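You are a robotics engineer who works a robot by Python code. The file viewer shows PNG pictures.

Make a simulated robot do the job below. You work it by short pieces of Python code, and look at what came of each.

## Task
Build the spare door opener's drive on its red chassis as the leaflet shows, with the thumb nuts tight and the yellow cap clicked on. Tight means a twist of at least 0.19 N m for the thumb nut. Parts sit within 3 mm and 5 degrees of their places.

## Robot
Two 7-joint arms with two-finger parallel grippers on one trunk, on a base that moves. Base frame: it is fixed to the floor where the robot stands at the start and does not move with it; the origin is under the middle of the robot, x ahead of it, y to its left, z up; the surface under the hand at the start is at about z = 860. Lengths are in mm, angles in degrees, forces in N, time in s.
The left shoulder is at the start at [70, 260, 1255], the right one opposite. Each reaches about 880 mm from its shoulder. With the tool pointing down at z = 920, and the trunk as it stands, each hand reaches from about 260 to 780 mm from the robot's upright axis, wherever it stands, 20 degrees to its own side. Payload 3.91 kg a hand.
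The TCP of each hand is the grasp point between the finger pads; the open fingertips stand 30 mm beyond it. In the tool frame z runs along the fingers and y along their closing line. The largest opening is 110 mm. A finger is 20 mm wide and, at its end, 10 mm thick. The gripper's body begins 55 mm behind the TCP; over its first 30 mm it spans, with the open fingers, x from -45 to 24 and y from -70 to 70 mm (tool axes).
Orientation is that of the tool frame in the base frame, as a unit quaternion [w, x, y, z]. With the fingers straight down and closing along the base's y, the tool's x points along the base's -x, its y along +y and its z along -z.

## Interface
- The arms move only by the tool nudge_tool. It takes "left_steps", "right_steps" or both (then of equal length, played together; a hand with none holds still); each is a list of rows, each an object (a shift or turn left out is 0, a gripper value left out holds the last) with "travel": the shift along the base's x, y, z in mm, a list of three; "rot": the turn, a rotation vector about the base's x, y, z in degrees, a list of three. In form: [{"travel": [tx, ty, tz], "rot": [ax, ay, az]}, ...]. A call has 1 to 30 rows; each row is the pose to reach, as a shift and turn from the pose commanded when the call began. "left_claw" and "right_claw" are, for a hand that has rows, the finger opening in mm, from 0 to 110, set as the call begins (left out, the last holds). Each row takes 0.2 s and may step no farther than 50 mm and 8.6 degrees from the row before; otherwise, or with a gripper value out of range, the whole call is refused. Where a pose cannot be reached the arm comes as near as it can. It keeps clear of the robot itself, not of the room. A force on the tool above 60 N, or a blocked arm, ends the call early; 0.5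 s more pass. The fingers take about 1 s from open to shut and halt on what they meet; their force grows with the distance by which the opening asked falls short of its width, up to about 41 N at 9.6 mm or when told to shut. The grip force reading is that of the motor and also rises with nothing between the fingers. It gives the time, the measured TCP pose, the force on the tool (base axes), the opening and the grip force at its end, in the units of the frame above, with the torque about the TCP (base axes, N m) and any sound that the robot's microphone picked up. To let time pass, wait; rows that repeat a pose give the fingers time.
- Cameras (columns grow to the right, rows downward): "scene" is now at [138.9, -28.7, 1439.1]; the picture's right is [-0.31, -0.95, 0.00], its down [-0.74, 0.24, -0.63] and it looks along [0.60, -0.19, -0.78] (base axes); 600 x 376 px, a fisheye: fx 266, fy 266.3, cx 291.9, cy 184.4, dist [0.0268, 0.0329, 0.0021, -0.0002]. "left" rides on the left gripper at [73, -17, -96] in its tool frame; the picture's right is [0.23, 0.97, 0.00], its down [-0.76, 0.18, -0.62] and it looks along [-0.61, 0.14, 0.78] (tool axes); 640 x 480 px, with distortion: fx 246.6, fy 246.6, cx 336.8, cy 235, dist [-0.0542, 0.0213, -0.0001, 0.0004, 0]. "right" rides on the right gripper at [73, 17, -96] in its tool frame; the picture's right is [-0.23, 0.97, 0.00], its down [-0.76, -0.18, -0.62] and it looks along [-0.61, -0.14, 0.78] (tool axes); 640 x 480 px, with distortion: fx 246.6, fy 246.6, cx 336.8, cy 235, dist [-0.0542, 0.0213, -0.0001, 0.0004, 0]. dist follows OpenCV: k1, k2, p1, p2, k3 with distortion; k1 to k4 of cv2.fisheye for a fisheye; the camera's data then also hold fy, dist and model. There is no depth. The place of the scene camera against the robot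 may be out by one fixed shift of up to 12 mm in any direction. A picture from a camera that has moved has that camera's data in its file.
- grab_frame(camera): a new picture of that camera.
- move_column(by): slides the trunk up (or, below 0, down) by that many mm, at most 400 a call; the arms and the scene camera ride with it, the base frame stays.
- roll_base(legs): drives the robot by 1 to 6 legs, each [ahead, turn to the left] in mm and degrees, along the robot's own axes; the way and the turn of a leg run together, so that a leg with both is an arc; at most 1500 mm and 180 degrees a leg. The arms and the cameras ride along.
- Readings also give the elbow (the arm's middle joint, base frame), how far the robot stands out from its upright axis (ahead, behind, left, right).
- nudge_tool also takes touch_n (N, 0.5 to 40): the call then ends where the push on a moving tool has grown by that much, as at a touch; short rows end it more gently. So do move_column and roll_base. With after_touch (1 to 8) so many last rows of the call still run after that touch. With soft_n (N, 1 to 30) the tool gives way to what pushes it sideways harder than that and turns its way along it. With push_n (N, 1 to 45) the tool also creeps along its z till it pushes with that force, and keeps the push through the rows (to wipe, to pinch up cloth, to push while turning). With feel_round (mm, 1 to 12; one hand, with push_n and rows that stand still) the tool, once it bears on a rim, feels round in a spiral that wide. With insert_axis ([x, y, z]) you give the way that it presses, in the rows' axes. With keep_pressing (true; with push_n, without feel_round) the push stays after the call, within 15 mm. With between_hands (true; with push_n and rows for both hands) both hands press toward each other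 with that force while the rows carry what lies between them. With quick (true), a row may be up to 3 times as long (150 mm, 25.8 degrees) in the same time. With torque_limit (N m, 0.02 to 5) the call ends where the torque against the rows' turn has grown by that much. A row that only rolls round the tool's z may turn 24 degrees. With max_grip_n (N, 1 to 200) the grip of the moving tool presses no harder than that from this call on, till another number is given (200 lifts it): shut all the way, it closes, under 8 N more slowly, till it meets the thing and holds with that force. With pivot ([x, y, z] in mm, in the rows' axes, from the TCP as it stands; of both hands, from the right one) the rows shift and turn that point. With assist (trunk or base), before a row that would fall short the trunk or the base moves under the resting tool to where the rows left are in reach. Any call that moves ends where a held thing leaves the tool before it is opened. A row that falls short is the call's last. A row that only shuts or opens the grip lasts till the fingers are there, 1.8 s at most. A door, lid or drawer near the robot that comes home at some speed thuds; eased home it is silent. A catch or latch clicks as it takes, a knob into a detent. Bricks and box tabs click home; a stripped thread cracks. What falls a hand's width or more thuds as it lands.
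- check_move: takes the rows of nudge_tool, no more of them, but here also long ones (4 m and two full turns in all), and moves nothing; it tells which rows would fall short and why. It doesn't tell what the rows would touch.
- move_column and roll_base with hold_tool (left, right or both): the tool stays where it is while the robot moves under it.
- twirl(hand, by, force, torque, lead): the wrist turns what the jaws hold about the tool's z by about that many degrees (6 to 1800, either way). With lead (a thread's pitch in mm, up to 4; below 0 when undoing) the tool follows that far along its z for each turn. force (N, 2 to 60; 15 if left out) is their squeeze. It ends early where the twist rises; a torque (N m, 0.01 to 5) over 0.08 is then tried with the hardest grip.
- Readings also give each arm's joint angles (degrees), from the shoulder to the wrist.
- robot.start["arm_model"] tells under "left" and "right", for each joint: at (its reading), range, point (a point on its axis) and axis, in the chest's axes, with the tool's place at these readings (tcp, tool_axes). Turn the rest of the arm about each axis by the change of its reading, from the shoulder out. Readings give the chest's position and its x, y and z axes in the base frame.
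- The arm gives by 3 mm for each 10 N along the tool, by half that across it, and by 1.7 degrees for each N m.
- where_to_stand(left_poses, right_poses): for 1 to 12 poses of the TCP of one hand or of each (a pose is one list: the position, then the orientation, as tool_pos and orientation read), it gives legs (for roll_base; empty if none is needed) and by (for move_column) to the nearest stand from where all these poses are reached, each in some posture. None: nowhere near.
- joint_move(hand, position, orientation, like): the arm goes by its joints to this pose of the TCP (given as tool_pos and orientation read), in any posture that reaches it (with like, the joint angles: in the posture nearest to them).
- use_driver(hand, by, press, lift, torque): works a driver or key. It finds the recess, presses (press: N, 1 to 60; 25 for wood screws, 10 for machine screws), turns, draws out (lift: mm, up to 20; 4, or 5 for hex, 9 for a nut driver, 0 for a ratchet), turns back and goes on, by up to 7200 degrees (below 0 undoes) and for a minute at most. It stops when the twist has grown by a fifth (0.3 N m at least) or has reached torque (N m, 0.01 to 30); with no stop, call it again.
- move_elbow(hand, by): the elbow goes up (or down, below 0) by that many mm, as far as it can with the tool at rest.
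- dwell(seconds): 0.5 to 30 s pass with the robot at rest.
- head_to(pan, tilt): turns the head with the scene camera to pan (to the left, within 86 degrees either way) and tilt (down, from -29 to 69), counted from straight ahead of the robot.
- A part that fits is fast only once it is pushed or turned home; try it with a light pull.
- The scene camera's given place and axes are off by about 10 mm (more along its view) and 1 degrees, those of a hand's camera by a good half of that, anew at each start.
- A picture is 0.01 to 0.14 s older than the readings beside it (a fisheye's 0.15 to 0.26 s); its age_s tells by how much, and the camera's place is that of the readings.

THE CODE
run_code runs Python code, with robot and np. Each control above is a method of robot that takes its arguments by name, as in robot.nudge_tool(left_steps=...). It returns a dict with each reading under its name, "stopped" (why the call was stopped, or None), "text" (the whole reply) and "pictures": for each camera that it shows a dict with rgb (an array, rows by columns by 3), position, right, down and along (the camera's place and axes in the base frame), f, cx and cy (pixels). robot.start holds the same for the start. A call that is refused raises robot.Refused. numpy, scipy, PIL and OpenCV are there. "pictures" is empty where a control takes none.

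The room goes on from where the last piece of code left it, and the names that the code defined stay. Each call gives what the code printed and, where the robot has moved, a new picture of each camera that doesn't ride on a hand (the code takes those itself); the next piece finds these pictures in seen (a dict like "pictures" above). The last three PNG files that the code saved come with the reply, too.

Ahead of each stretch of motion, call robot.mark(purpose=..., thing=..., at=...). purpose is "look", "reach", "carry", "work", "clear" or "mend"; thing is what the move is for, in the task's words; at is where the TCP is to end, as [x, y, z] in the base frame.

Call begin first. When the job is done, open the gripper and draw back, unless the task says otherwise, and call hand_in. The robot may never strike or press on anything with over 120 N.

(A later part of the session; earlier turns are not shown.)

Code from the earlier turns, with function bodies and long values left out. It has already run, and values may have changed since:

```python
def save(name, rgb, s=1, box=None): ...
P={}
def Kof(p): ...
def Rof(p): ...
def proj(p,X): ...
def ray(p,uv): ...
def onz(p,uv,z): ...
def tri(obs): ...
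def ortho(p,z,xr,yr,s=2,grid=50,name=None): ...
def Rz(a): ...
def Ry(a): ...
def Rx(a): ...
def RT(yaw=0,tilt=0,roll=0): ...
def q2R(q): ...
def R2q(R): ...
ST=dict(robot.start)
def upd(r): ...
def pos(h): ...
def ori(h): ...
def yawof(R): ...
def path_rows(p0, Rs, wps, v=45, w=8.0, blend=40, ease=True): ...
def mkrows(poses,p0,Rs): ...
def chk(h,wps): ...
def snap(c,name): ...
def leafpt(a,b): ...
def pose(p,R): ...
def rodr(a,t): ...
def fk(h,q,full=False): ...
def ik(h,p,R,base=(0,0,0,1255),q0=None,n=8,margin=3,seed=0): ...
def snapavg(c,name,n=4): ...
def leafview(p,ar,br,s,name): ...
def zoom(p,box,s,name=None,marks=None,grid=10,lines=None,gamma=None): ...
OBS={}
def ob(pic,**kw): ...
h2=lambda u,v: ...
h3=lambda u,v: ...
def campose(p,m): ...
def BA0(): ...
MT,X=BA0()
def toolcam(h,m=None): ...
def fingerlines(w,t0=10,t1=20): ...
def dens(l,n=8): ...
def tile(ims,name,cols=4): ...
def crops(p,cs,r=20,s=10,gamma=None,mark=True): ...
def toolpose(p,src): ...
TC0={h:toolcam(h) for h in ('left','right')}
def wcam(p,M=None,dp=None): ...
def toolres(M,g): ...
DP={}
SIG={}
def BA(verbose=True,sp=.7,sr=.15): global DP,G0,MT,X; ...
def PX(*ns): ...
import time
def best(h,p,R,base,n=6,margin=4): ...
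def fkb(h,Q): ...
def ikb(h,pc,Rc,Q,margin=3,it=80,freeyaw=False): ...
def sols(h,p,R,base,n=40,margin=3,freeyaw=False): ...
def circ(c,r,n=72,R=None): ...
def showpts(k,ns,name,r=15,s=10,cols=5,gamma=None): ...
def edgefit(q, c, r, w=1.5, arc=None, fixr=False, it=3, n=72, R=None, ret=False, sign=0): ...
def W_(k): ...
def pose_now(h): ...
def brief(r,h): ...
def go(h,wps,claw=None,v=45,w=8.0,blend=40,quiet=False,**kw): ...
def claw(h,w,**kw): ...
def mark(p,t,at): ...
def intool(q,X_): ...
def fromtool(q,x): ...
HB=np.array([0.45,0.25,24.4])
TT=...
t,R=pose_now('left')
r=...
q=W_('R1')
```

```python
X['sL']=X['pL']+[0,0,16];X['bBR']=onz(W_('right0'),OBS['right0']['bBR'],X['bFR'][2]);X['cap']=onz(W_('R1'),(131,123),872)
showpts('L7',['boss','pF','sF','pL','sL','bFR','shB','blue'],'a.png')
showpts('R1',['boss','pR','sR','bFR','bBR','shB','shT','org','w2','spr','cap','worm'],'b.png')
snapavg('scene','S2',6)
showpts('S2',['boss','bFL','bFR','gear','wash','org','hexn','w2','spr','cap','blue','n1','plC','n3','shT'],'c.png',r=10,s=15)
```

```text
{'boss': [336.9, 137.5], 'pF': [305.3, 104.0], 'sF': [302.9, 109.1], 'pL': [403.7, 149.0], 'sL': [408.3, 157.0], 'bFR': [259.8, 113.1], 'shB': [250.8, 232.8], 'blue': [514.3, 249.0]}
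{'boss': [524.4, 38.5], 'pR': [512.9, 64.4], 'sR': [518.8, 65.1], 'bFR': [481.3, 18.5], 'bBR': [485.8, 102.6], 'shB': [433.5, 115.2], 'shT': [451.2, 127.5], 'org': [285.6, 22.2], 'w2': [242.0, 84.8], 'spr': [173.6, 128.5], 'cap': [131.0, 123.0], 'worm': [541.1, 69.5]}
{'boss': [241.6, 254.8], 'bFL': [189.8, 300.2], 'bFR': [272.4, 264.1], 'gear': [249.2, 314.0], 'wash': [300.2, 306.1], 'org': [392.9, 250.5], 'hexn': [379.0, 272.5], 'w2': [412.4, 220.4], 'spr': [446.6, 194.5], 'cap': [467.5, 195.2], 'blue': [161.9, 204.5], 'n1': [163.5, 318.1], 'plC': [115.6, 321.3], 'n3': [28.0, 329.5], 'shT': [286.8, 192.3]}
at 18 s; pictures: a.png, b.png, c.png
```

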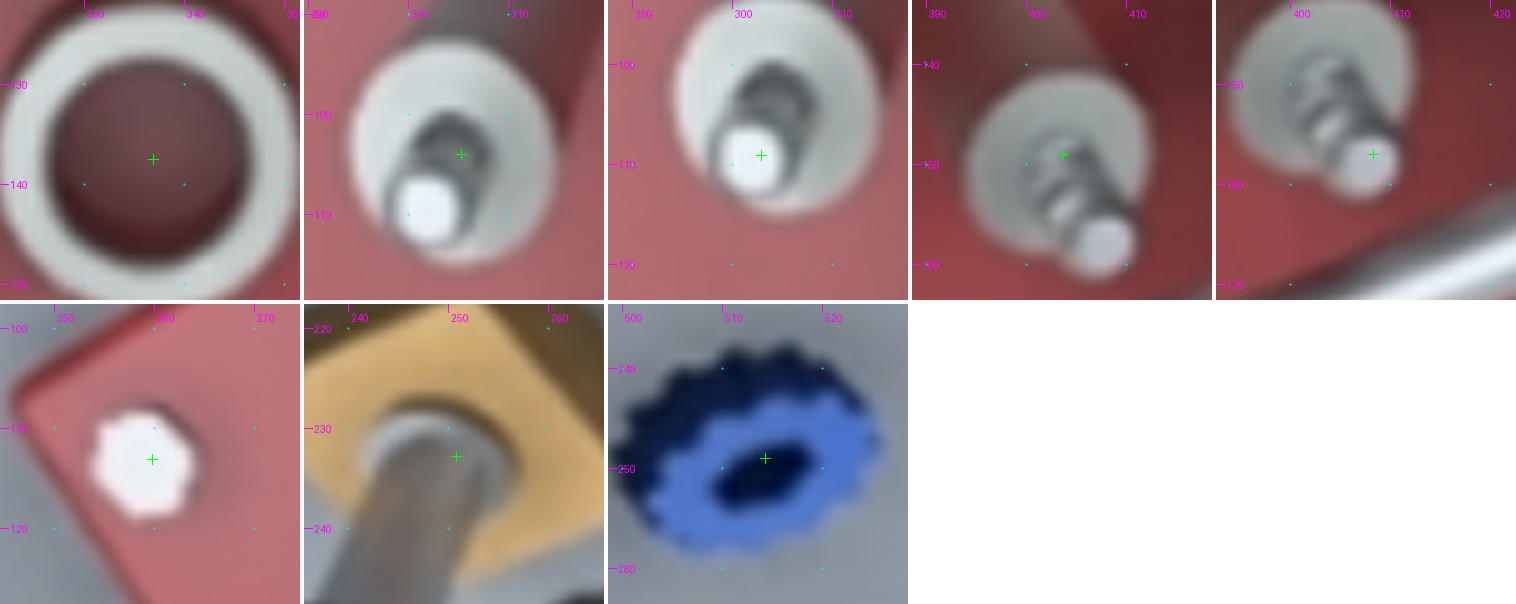

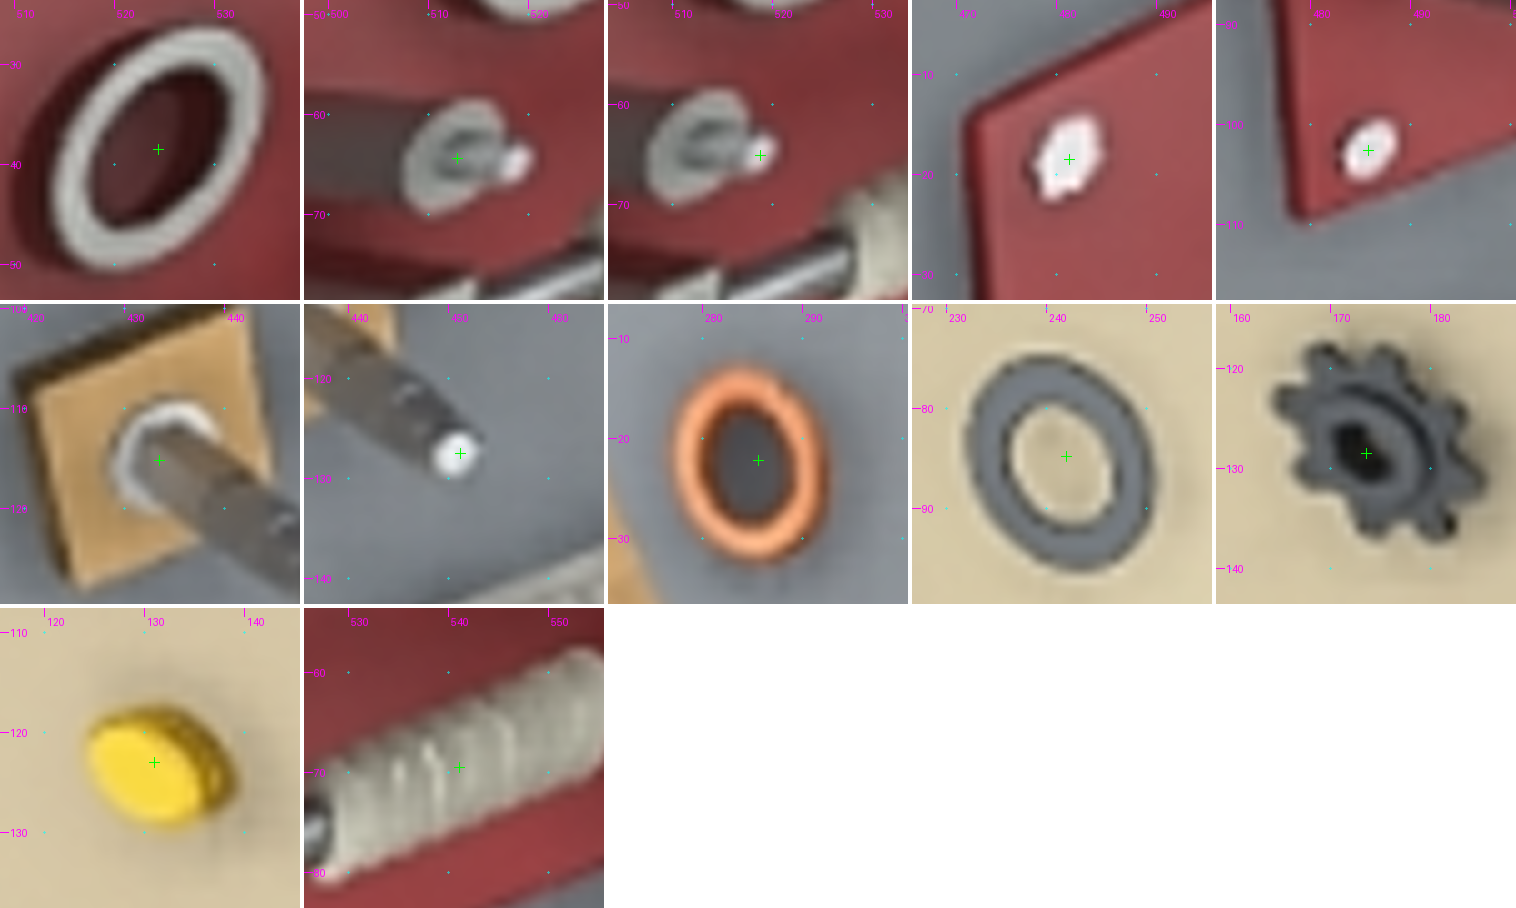

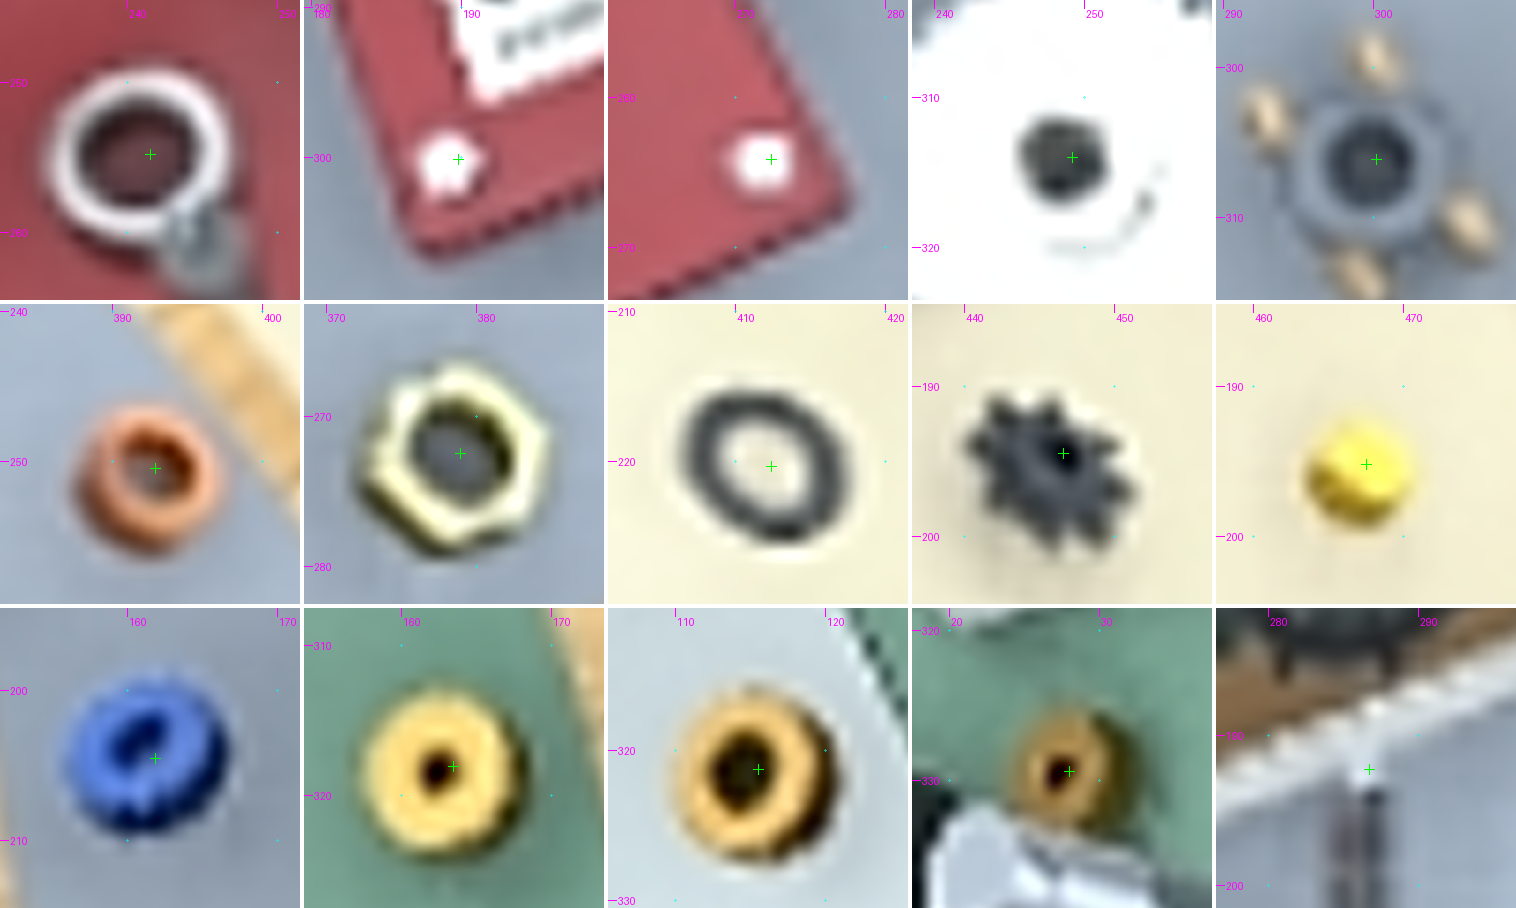

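```python
ob('L7',boss=(336.4,137.7),pF=(304.5,103.9),sF=(301.9,109.4),pL=(403.1,149.7),sL=(407.9,157.6),bFR=(258.8,113.6),shB=(248.5,233.8),blue=(514.1,250.6))
ob('R1',boss=(524.3,38.5),pR=(512.6,64.2),sR=(518.4,64.8),bFR=(481.2,18.3),bBR=(485.9,102.6),shB=(434.2,114.9),shT=(450.7,127.7),org=(284.5,22.4),w2=(241.5,85.6),spr=(173.2,128.5),cap=(129.9,124.1))
ob('S2',boss=(240.6,254.8),bFL=(189.1,300.4),bFR=(271.8,264.2),gear=(248.5,314.1),wash=(299.8,306.3),org=(392.9,250.3),hexn=(379,272.4),w2=(412,220.3),spr=(446.6,194.6),cap=(467.5,194.9),blue=(160.9,203.4),n1=(162.4,318.4),plC=(114.5,321.4),n3=(27.2,329.6))
for k in OBS: OBS[k].pop('worm',None)
t0=time.time();BA(sp=.5,sr=.1);PX();print(time.time()-t0)
q=W_('L7');print(edgefit(q,X['boss'],10.5),edgefit(q,X['boss'],15.5),edgefit(q,X['pF'],7))
c=edgefit(q,fromtool(q,HB),5.5);print(c,intool(q,c[0]));c=edgefit(q,fromtool(q,HB),14.6);print(c,intool(q,c[0]))
tile([zoom(P[k],(305,155,375,225),10,lines=[proj(W_(k),circ(fromtool(W_(k),HB),r_)) for r_ in (5.7,14.3)],gamma=.7) for k in ('L6','L7')],'a.png',2)
```

```text
cost 41.4403768523439
tool res [ 0.1 -0.1 -0.6  0.2 -0.2  0.4  0.1  0.9 -0.1  0.3 -0.2 -0.3  0.3 -0.6
  0.1 -0.1  0.   0.2 -0.3  0.6  0.4  0.5  0.1 -1.9 -0.2 -1.4 -0.2 -0.4
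  0.5  0.3  0.1  0.9 -0.2 -0.2 -0.  -0.1  1.3  0.4 -1.5  0.3 -0.4  0.2]
right0 rms 0.19 worst blue [-0.01  0.84] dp [ 0.1  -0.24  0.6  -0.01 -0.13 -0.14]
scene0 rms 0.19 worst pR [ 0.43 -0.17] dp [-0.18 -0.02 -0.32  0.02 -0.02 -0.02]
left0 rms 0.16 worst sL [-0.4  0.4] dp [-0.3  -0.11 -0.16 -0.04  0.11  0.01]
L2 rms 0.09 worst bFL [0.25 0.07] dp [-0.06  0.02  0.22  0.01 -0.01 -0.03]
L1 rms 0.04 worst plB [-0.03  0.04] dp [ 0.08 -0.05 -0.02  0.   -0.01 -0.  ]
L7 rms 0.15 worst sL [-0.22 -0.32] dp [ 0.2   0.27 -0.4   0.02 -0.03  0.05]
R1 rms 0.13 worst org [0.34 0.08] dp [ 0.04  0.14 -0.12  0.03  0.01  0.  ]
S2 rms 0.18 worst blue [0.09 0.57] dp [ 0.16  0.02  0.37 -0.01  0.03  0.01]
{'scene': array([-6.6 , -0.72, 12.77,  0.52,  0.86, -0.22]), 'left': array([-1.57,  4.59, -2.81, -0.8 ,  0.2 , -0.71]), 'right': array([-0.19, -1.29,  0.6 ,  0.18, -0.62, -0.13])} [ 23.14 -62.14  24.73  45.09  24.41   6.39 -85.75   9.6   30.11]
sd [[1.16 2.02 1.   0.18 0.11 0.1 ]
 [0.21 0.54 0.57 0.14 0.08 0.05]
 [0.2  0.53 0.57 0.12 0.08 0.06]]
boss [ 593.45 -225.57  878.3 ]
pF [ 545.23 -212.77  944.83]
sF [ 545.27 -212.8   959.98]
pR [ 592.21 -278.85  944.82]
sR [ 592.21 -278.85  959.93]
bFR [ 526.16 -269.92  868.42]
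bBR [ 655.81 -304.37  868.42]
shT [ 610.9  -395.99  970.63]
shB [ 610.26 -395.85  880.2 ]
bFL [583.39 -54.13 868.39]
bush [510.18   5.72 877.75]
n1 [585.68  24.65 869.95]
gear [ 462.88 -145.99  881.38]
wash [ 401.97 -247.02  866.57]
org [ 331.92 -525.63  867.49]
hexn [ 322.21 -448.37  866.67]
w2 [ 344.24 -658.09  857.95]
spr [ 305.33 -827.68  869.86]
blue [ 890.04 -134.29  871.23]
plC [653.41 138.2  871.27]
plA [602.18 125.56 861.52]
plB [705.83 127.77 861.56]
plF [652.78 188.58 861.5 ]
pL [ 618.27 -178.09  944.88]
n2 [539.47 234.74 869.91]
n3 [791.18 403.31 869.92]
g1 [630.72 274.57 868.1 ]
g2 [654.45 366.52 868.1 ]
g3 [713.12 251.03 868.1 ]
cap [ 242.54 -892.62  867.61]
sL [ 618.33 -178.04  959.89]
bBL [712.54 -89.15 868.41]
0.6248571872711182
(array([ 593.54, -225.69,  878.3 ]), 10.68, 0.04) (array([ 593.58, -225.65,  878.3 ]), 15.42, 0.06) (array([ 545.23, -212.74,  944.83]), 7.09, 0.03)
(array([ 588.59, -218.37, 1008.21]), 5.91, 0.06) [ 0.01  0.28 24.4 ]
(array([ 588.54, -218.42, 1008.21]), 14.36, 0.17) [ 0.    0.22 24.4 ]
at 18 s; pictures: a.png
```

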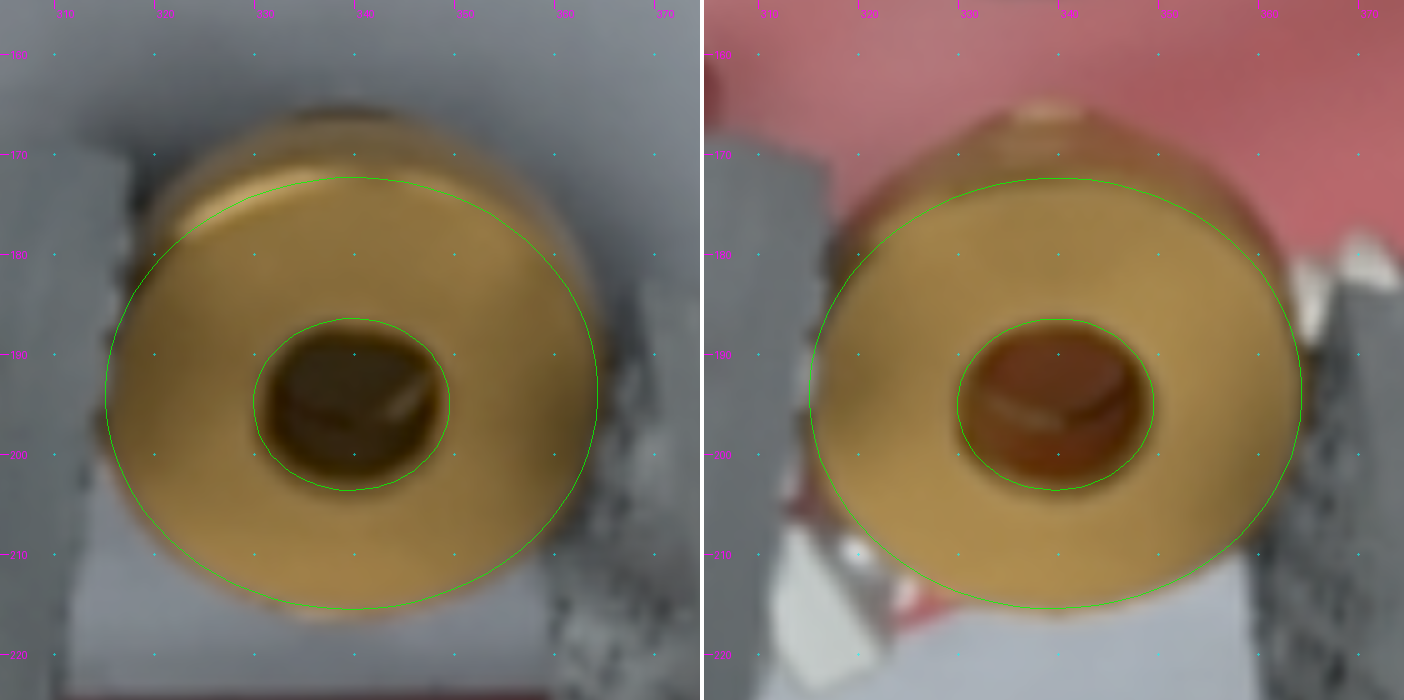

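```python
HB=np.array([0.0,0.25,24.4]);C=np.array([593.5,-225.65,0])
Rb=RT(-55)
def tcp_for(c,hold,R,z):
    t=np.array([c[0],c[1],0.])-R.apply([hold[0],hold[1],0]);t[2]=z;return t
off=DP['L7'][:3].copy();off[2]=0
mark('carry','bronze bushing',tcp_for(C,HB,Rb,910))
go('left',[(tcp_for(C,HB,Rb,1005)-off,Rb),(tcp_for(C,HB,Rb,928)-off,Rb)],v=18)
def repose(k,feats,show=None):
    # shift the picture's pose so that known circles match; feats: (centre,r,arc)
    DP[k]=np.zeros(6)
    for it in range(2):
        q=W_(k);d=[]
        for c,r_,arc in feats:
            f_=edgefit(q,c,r_,w=2 if it==0 else 1,arc=arc,fixr=True);d.append(f_[0]-c)
            if it==0: print('  feat',np.round(c),'off',(f_[0]-c)[:2],f_[2])
        DP[k][:3]-=np.mean(d,0)
    return W_(k)
snapavg('left','L8');q=W_('L8')
zoom(q,(170,40,470,260),5,'a.png',lines=[proj(q,circ(X['boss'],r_)) for r_ in (15.4,)],marks=[proj(q,X['bFR'])],gamma=.8)
zoom(q,(300,145,380,225),12,'b.png',lines=[proj(q,circ(X['boss'],r_)) for r_ in (15.4,)],gamma=.8)
```

```text
left t 19.8 pos [ 592.4 -227.7  926.2] yaw -55.0 z [0.002, 0.002] F [0.5, -1.0, -0.2] T [-0.01, 0.01, 0.02] w 29.5 gf 22.7 J [88, -3, -114, 94, -67, -3, 156] stop None
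at 20 s; pictures: scene, a.png, b.png
```

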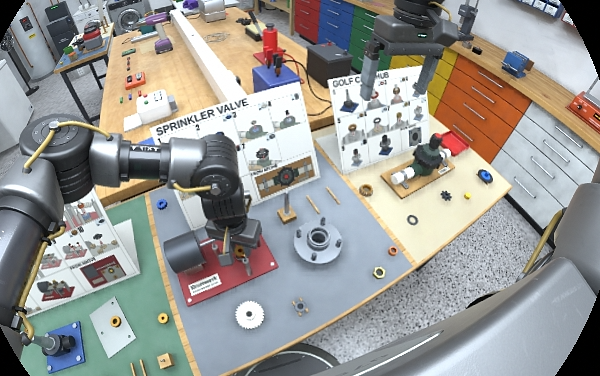

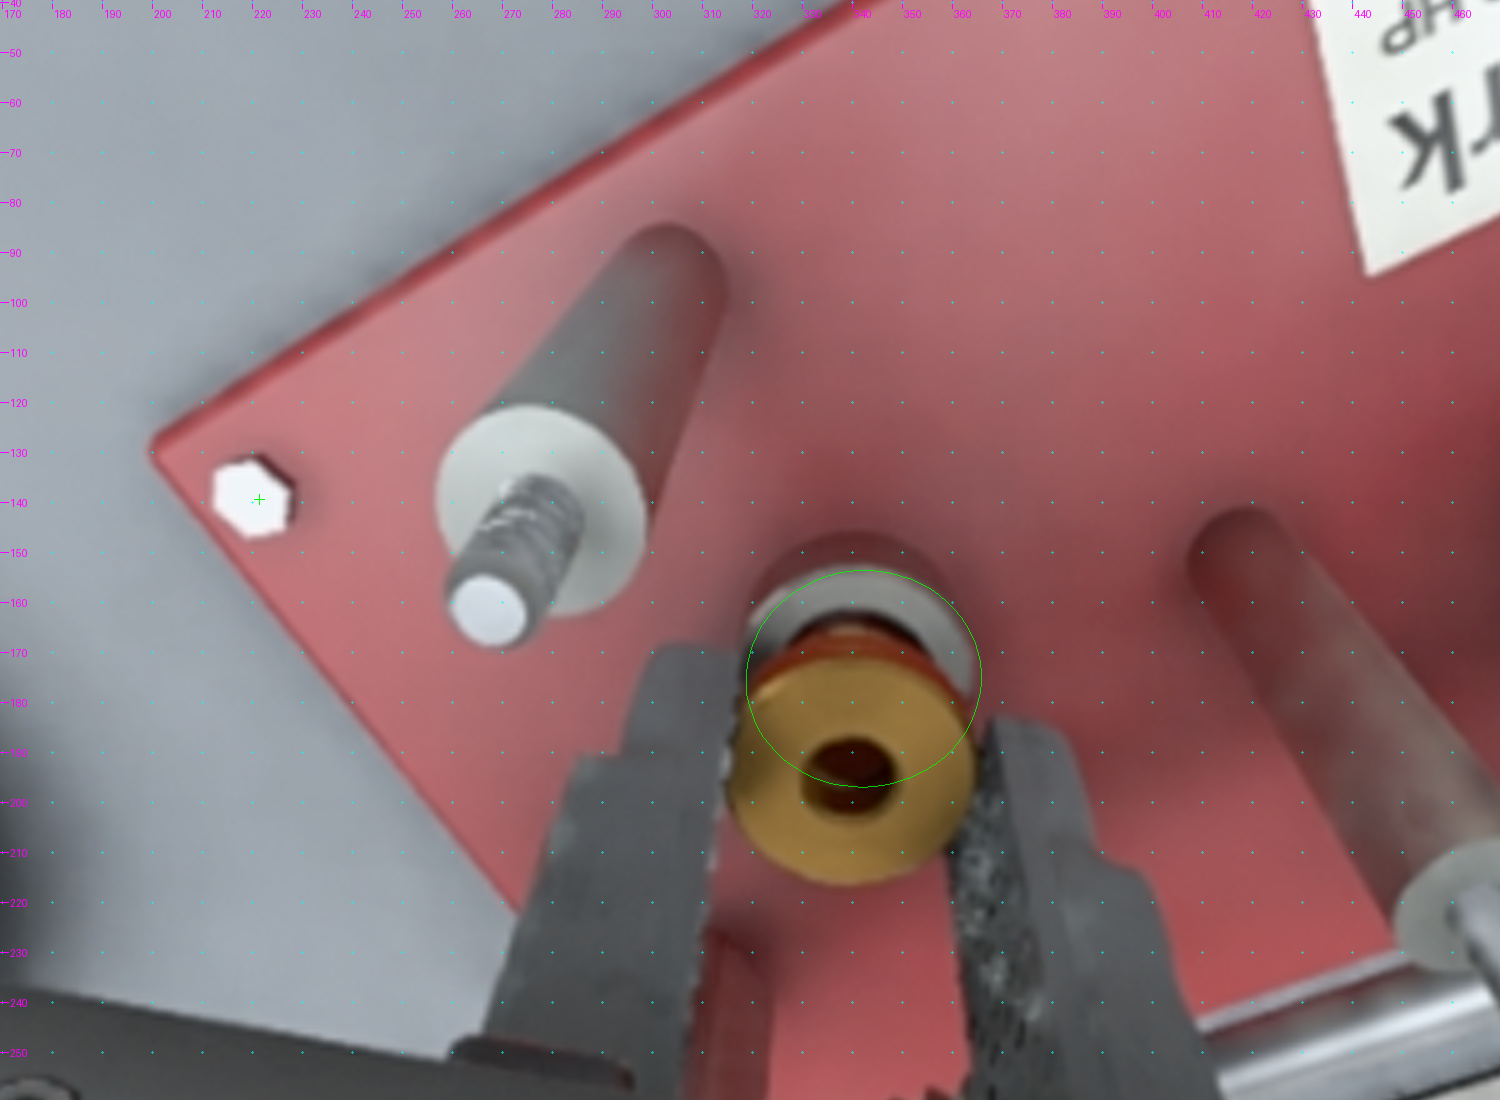

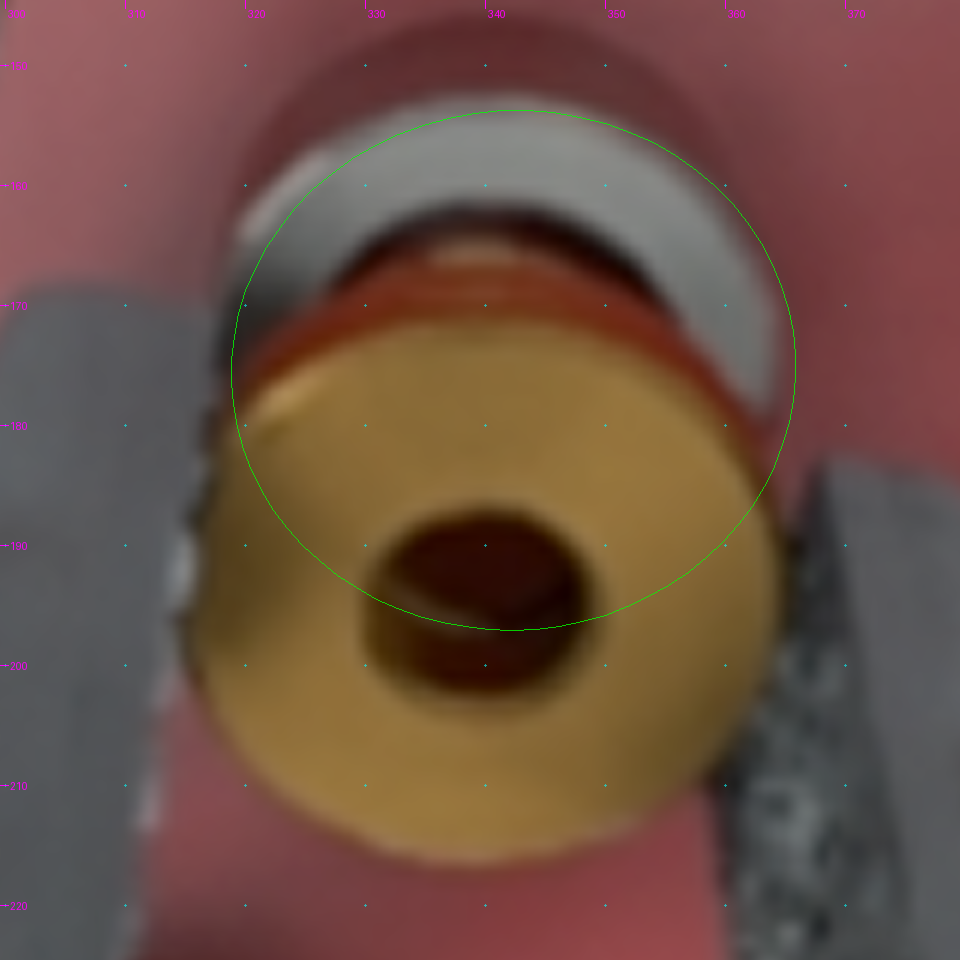

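```python
DP['L8']=np.zeros(6);q=W_('L8')
cb=edgefit(q,X['boss'],15.42,w=2.5,arc=[(80,205)],fixr=True);print(cb)
cp=edgefit(q,X['pF'],7.08,w=2.2,arc=[(-15,225)],fixr=True);print(cp)
cs=edgefit(q,onz(q,(267.5,161.6),X['sF'][2]),2.0,w=.7);print(cs)
ob('L8',boss=proj(q,cb[0]),pF=proj(q,cp[0]),sF=proj(q,cs[0]),bFR=(219.8,139.1))
SIG['L8']=[1.2]*3+[.15]*3
BA(sp=.7,sr=.12);PX('boss','pF','sF');q=W_('L8');print(intool(q,X['boss']),q['T'][0])
```

```text
(array([ 591.83, -226.42,  878.3 ]), 15.42, 0.11)
(array([ 544.63, -213.62,  944.83]), 7.08, 0.05)
(array([ 544.67, -213.85,  959.98]), 2.05, 0.02)
cost 41.91114536239321
tool res [ 0.2 -0.1 -0.6  0.1 -0.2  0.2  0.1  0.9 -0.   0.4 -0.2 -0.3  0.2 -0.6
  0.1 -0.1  0.   0.2 -0.2  0.8  0.4  0.6  0.1 -1.6 -0.2 -1.3 -0.3 -0.5
  0.5  0.3  0.1  0.9 -0.2 -0.2 -0.  -0.1  1.3  0.4 -1.4  0.2 -0.4  0.1]
right0 rms 0.18 worst blue [-0.04  0.73] dp [ 0.11 -0.4   0.77  0.   -0.12 -0.16]
scene0 rms 0.19 worst pR [ 0.45 -0.15] dp [-0.27 -0.02 -0.49  0.02 -0.02 -0.01]
left0 rms 0.17 worst sL [-0.52  0.43] dp [-0.46 -0.13 -0.2  -0.04  0.12 -0.01]
L2 rms 0.09 worst bFL [0.23 0.04] dp [-0.16  0.01  0.21  0.03 -0.   -0.03]
L1 rms 0.03 worst bBL [ 0.02 -0.04] dp [ 0.03 -0.09 -0.07  0.   -0.   -0.01]
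L7 rms 0.15 worst pF [0.02 0.3 ] dp [ 0.25  0.15 -0.76  0.03  0.01  0.06]
R1 rms 0.13 worst org [0.31 0.07] dp [ 0.06  0.15 -0.14  0.01  0.02 -0.01]
S2 rms 0.18 worst blue [0.09 0.59] dp [ 0.22  0.01  0.59 -0.01  0.04  0.01]
L8 rms 0.13 worst boss [0.2  0.23] dp [ 0.68  1.1   0.78 -0.06 -0.12  0.02]
{'scene': array([-6.63, -1.44, 12.73,  0.45,  0.87, -0.21]), 'left': array([-1.54,  4.55, -2.85, -0.84,  0.18, -0.71]), 'right': array([-0.21, -1.28,  0.55,  0.19, -0.61, -0.14])} [ 23.19 -62.19  24.72  45.07  24.49   6.39 -85.8    9.6   30.07]
sd [[1.3  2.14 1.16 0.19 0.13 0.11]
 [0.22 0.55 0.57 0.14 0.08 0.05]
 [0.21 0.54 0.57 0.13 0.08 0.06]]
boss [ 593.19 -225.71  878.17]
pF [ 545.3  -212.84  944.77]
sF [ 545.31 -212.91  960.19]
[ 0.8   0.4  48.84] [ 593.11 -226.63  927.  ]
at 20 s; pictures: none, as the robot has not moved
```

```python
def rel(h,ds,v=3,rot=None,**kw):
    t,R=pose_now(h)
    return go(h,[(t+np.array(d,float),R if rot is None else Rz(rot[i])*R) for i,d in enumerate(ds)],v=v,**kw)
d=q['T'][1]@np.array([.7,.15,0])
r=rel('left',[d+[0,0,-2.5],d+[0,0,-19]],v=3,touch_n=5)
snapavg('left','L9');q=W_('L9')
zoom(q,(220,90,450,260),6,'a.png',gamma=.8,marks=[proj(q,X['sF'])])
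```

```text
left t 22.1 pos [ 593.1 -226.5  911.4] yaw -54.9 z [0.003, 0.002] F [0.9, 1.2, 0.2] T [-0.01, 0.02, -0.02] w 29.5 gf 22.3 J [86, -3, -115, 92, -66, -4, 155] stop stopped in row 8 (left hand): the force on the tool changed by as much as was asked; the commanded pose now lies on the row's line, as far along as the tool got
    stopped in row 8 (left hand) : the force on the tool changed by as much as was asked; the commanded pose now lies on the row's line, as far along as the tool got
at 22 s; pictures: scene, a.png
```

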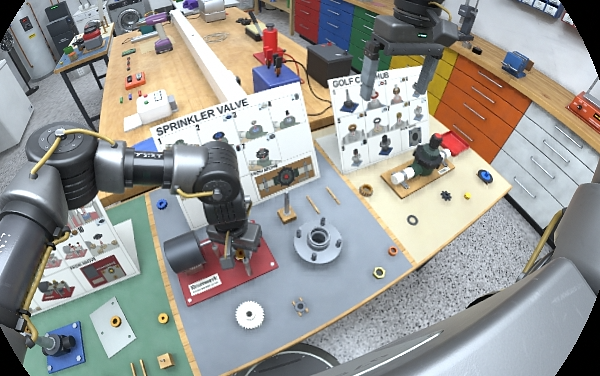

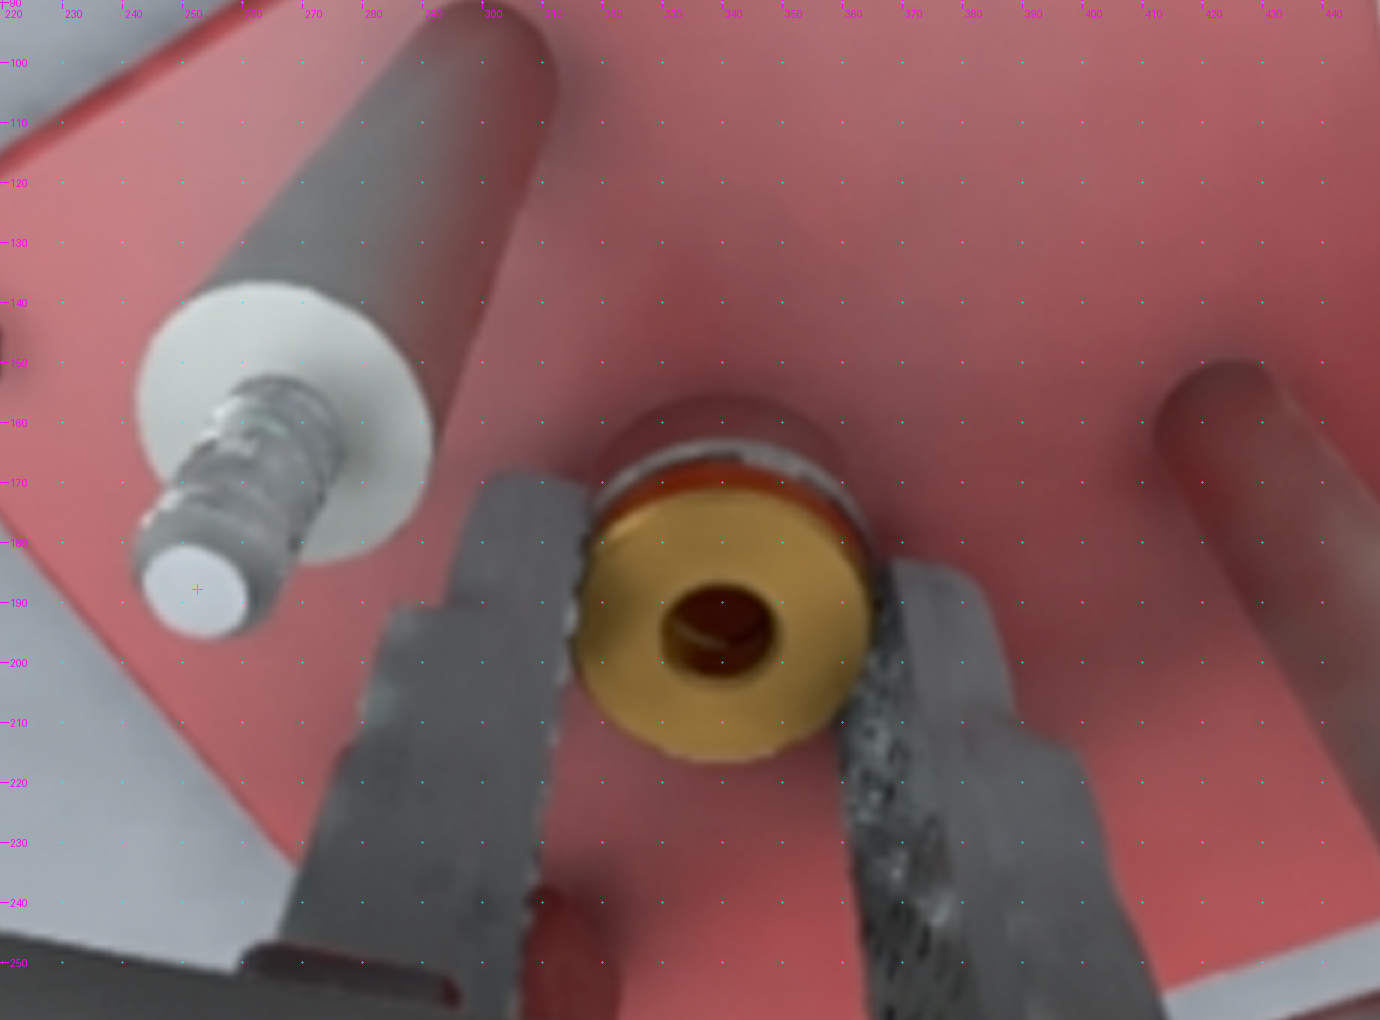

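```python
t,R=pose_now('left')
mark('clear','bronze bushing',[t[0],t[1],1020])
claw('left',38)
go('left',[([t[0],t[1],1020],None)],v=30)
snapavg('left','L10');q=W_('L10')
zoom(q,(270,80,440,200),8,'a.png',gamma=.8,lines=[proj(q,circ(X['boss']+[0,0,8],r_)) for r_ in (14.3,5.8)])
Rbl=RT(-104,10)
wp=[([640,-120,1040],RT(-75,3)),([760,-70,1030],RT(-104,10)),(X['blue']+[0,0,-9]-Rbl.apply([0,0,30+75]),Rbl)]
print(wp[-1][0]);chk('left',wp+[(X['blue']+[0,0,-9]-Rbl.apply([0,0,30]),Rbl)])
```

```text
left t 22.8 pos [ 593.  -226.6  911.3] yaw -54.9 z [0.003, 0.002] F [-0.3, 0.2, 1.0] T [-0.02, 0.0, 0.01] w 38.1 gf 0.2 J [86, -3, -115, 92, -66, -4, 155] stop None
    left_mean force : [-0.13, 0.15, 0.17]
    right_mean force : [-0.09, -0.09, 0.31]
left t 24.5 pos [ 593.6 -228.4 1019.4] yaw -54.9 z [0.002, 0.001] F [-0.4, -0.3, 0.5] T [0.0, 0.0, 0.01] w 38.1 gf 0.1 J [99, -1, -108, 101, -71, 5, 161] stop None
[ 894.23 -116.75  965.39]
every row is in reach
at 24 s; pictures: scene, a.png
```

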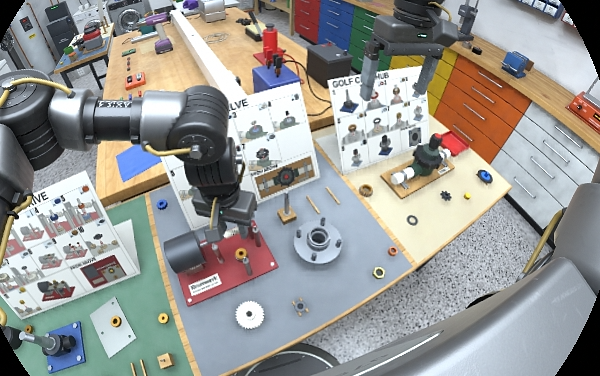

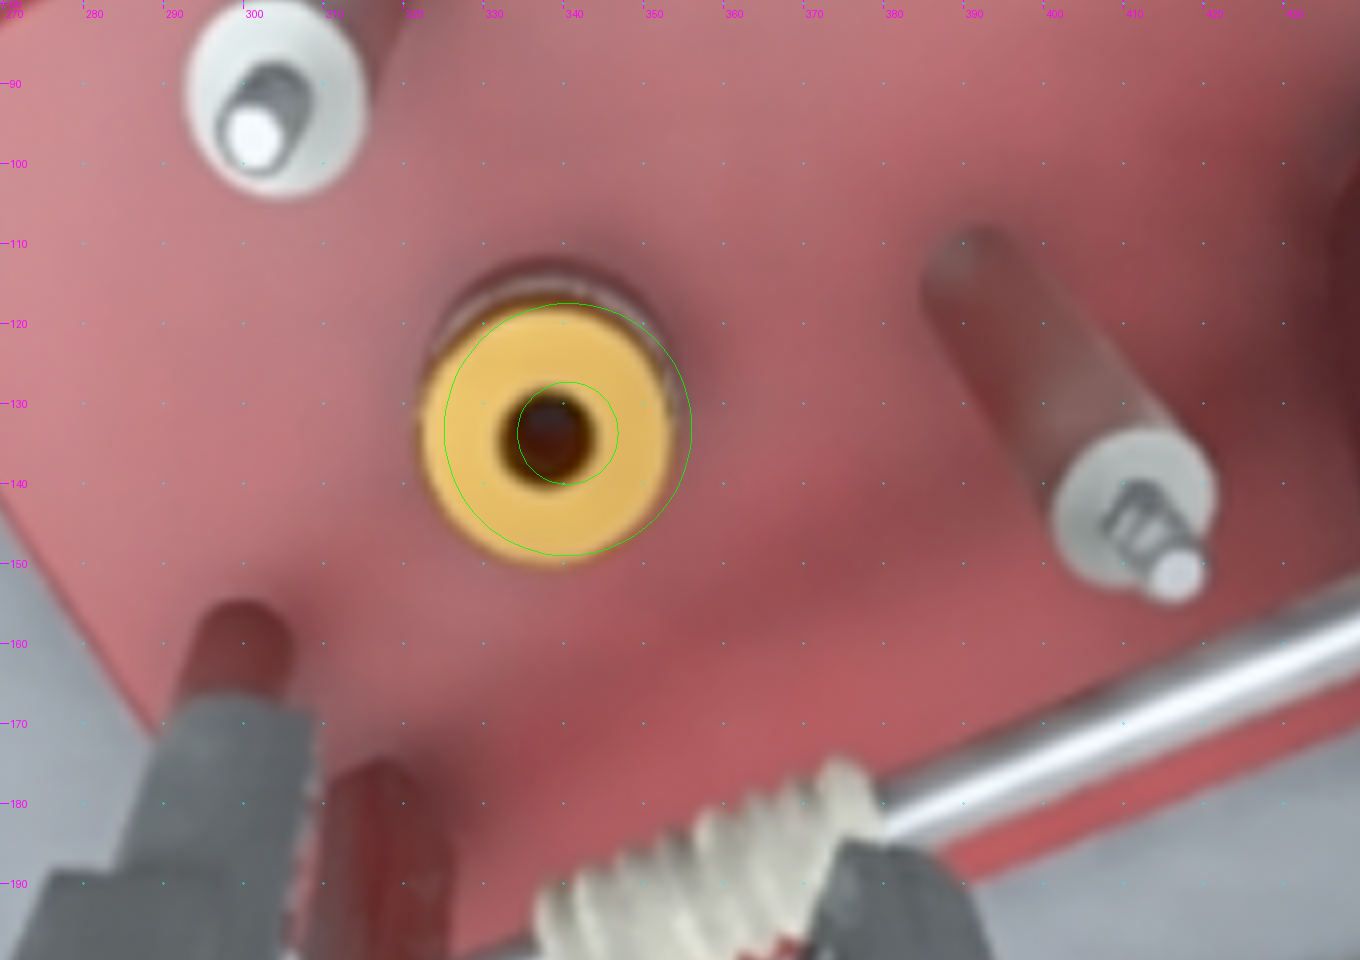

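```python
def boxl(lo,hi,R=None,c=None):
    v=np.array([[x,y,z] for x in (lo[0],hi[0]) for y in (lo[1],hi[1]) for z in (lo[2],hi[2])],float)
    if R is not None: v=v@R+c
    return [v[[i,j]] for i in range(8) for j in range(i) if bin(i^j).count('1')==1]
def handlines(h,w=50):
    tc=TC0[h]
    L=boxl((-45,-58,-100),(24,58,-55))+boxl((-13,-13,-26),(13,13,0),Rof(tc),tc['position'])
    for z in (-115,-150,-190): L.append(circ([0,0,z],45,24))
    for s in(-1,1): L+=boxl((-10,s*w/2,-55),(10,s*(w/2+16),5))+boxl((-10,s*w/2,5),(10,s*(w/2+10),30))
    return L
s=snapavg('scene','S3',4)
def ov(sk,hk,box,sc):
    q=W_(sk);t,R=W_(hk)['T'];return zoom(q,box,sc,lines=[proj(q,dens(l,4)@R.T+t) for l in handlines(P[hk]['cam'],P[hk]['gw'])],gamma=.7)
tile([ov('scene0','right0',(350,0,480,110),6),ov('scene0','left0',(10,30,140,155),6),ov('S1','L3',(160,130,270,240),7),ov('S3','L10',(160,130,270,240),7)],'a.png',2)
ed=np.array([np.cos(np.radians(-14.5)),np.sin(np.radians(-14.5)),0]);el=np.array([-ed[1],ed[0],0])
zoom(P['S3'],(50,100,220,300),6,'b.png')
zoom(P['scene0'],(190,35,300,180),8,'c.png')
```

```text
Traceback (most recent call last):
  File "code32", line 15, in <module>
    tile([ov('scene0','right0',(350,0,480,110),6),ov('scene0','left0',(10,30,140,155),6),ov('S1','L3',(160,130,270,240),7),ov('S3','L10',(160,130,270,240),7)],'a.png',2)
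          ~~^^^^^^^^^^^^^^^^^^^^^^^^^^^^^^^^^^^^^
  File "code32", line 14, in ov
    q=W_(sk);t,R=W_(hk)['T'];return zoom(q,box,sc,lines=[proj(q,dens(l,4)@R.T+t) for l in handlines(P[hk]['cam'],P[hk]['gw'])],gamma=.7)
                                                                                                                 ~~~~~^^^^^^
KeyError: 'gw'
at 24 s; pictures: none, as the robot has not moved
```

```python
P['left0']['gw']=P['right0']['gw']=110
tile([ov('scene0','right0',(350,0,480,110),6),ov('scene0','left0',(10,30,140,155),6),ov('S1','L3',(160,130,270,240),7),ov('S3','L10',(160,130,270,240),7)],'a.png',2)
ed=np.array([np.cos(np.radians(-14.5)),np.sin(np.radians(-14.5)),0]);el=np.array([-ed[1],ed[0],0])
zoom(P['S3'],(50,100,220,300),6,'b.png')
zoom(P['scene0'],(190,35,300,180),8,'c.png')
```

```text
at 24 s; pictures: a.png, b.png, c.png
```

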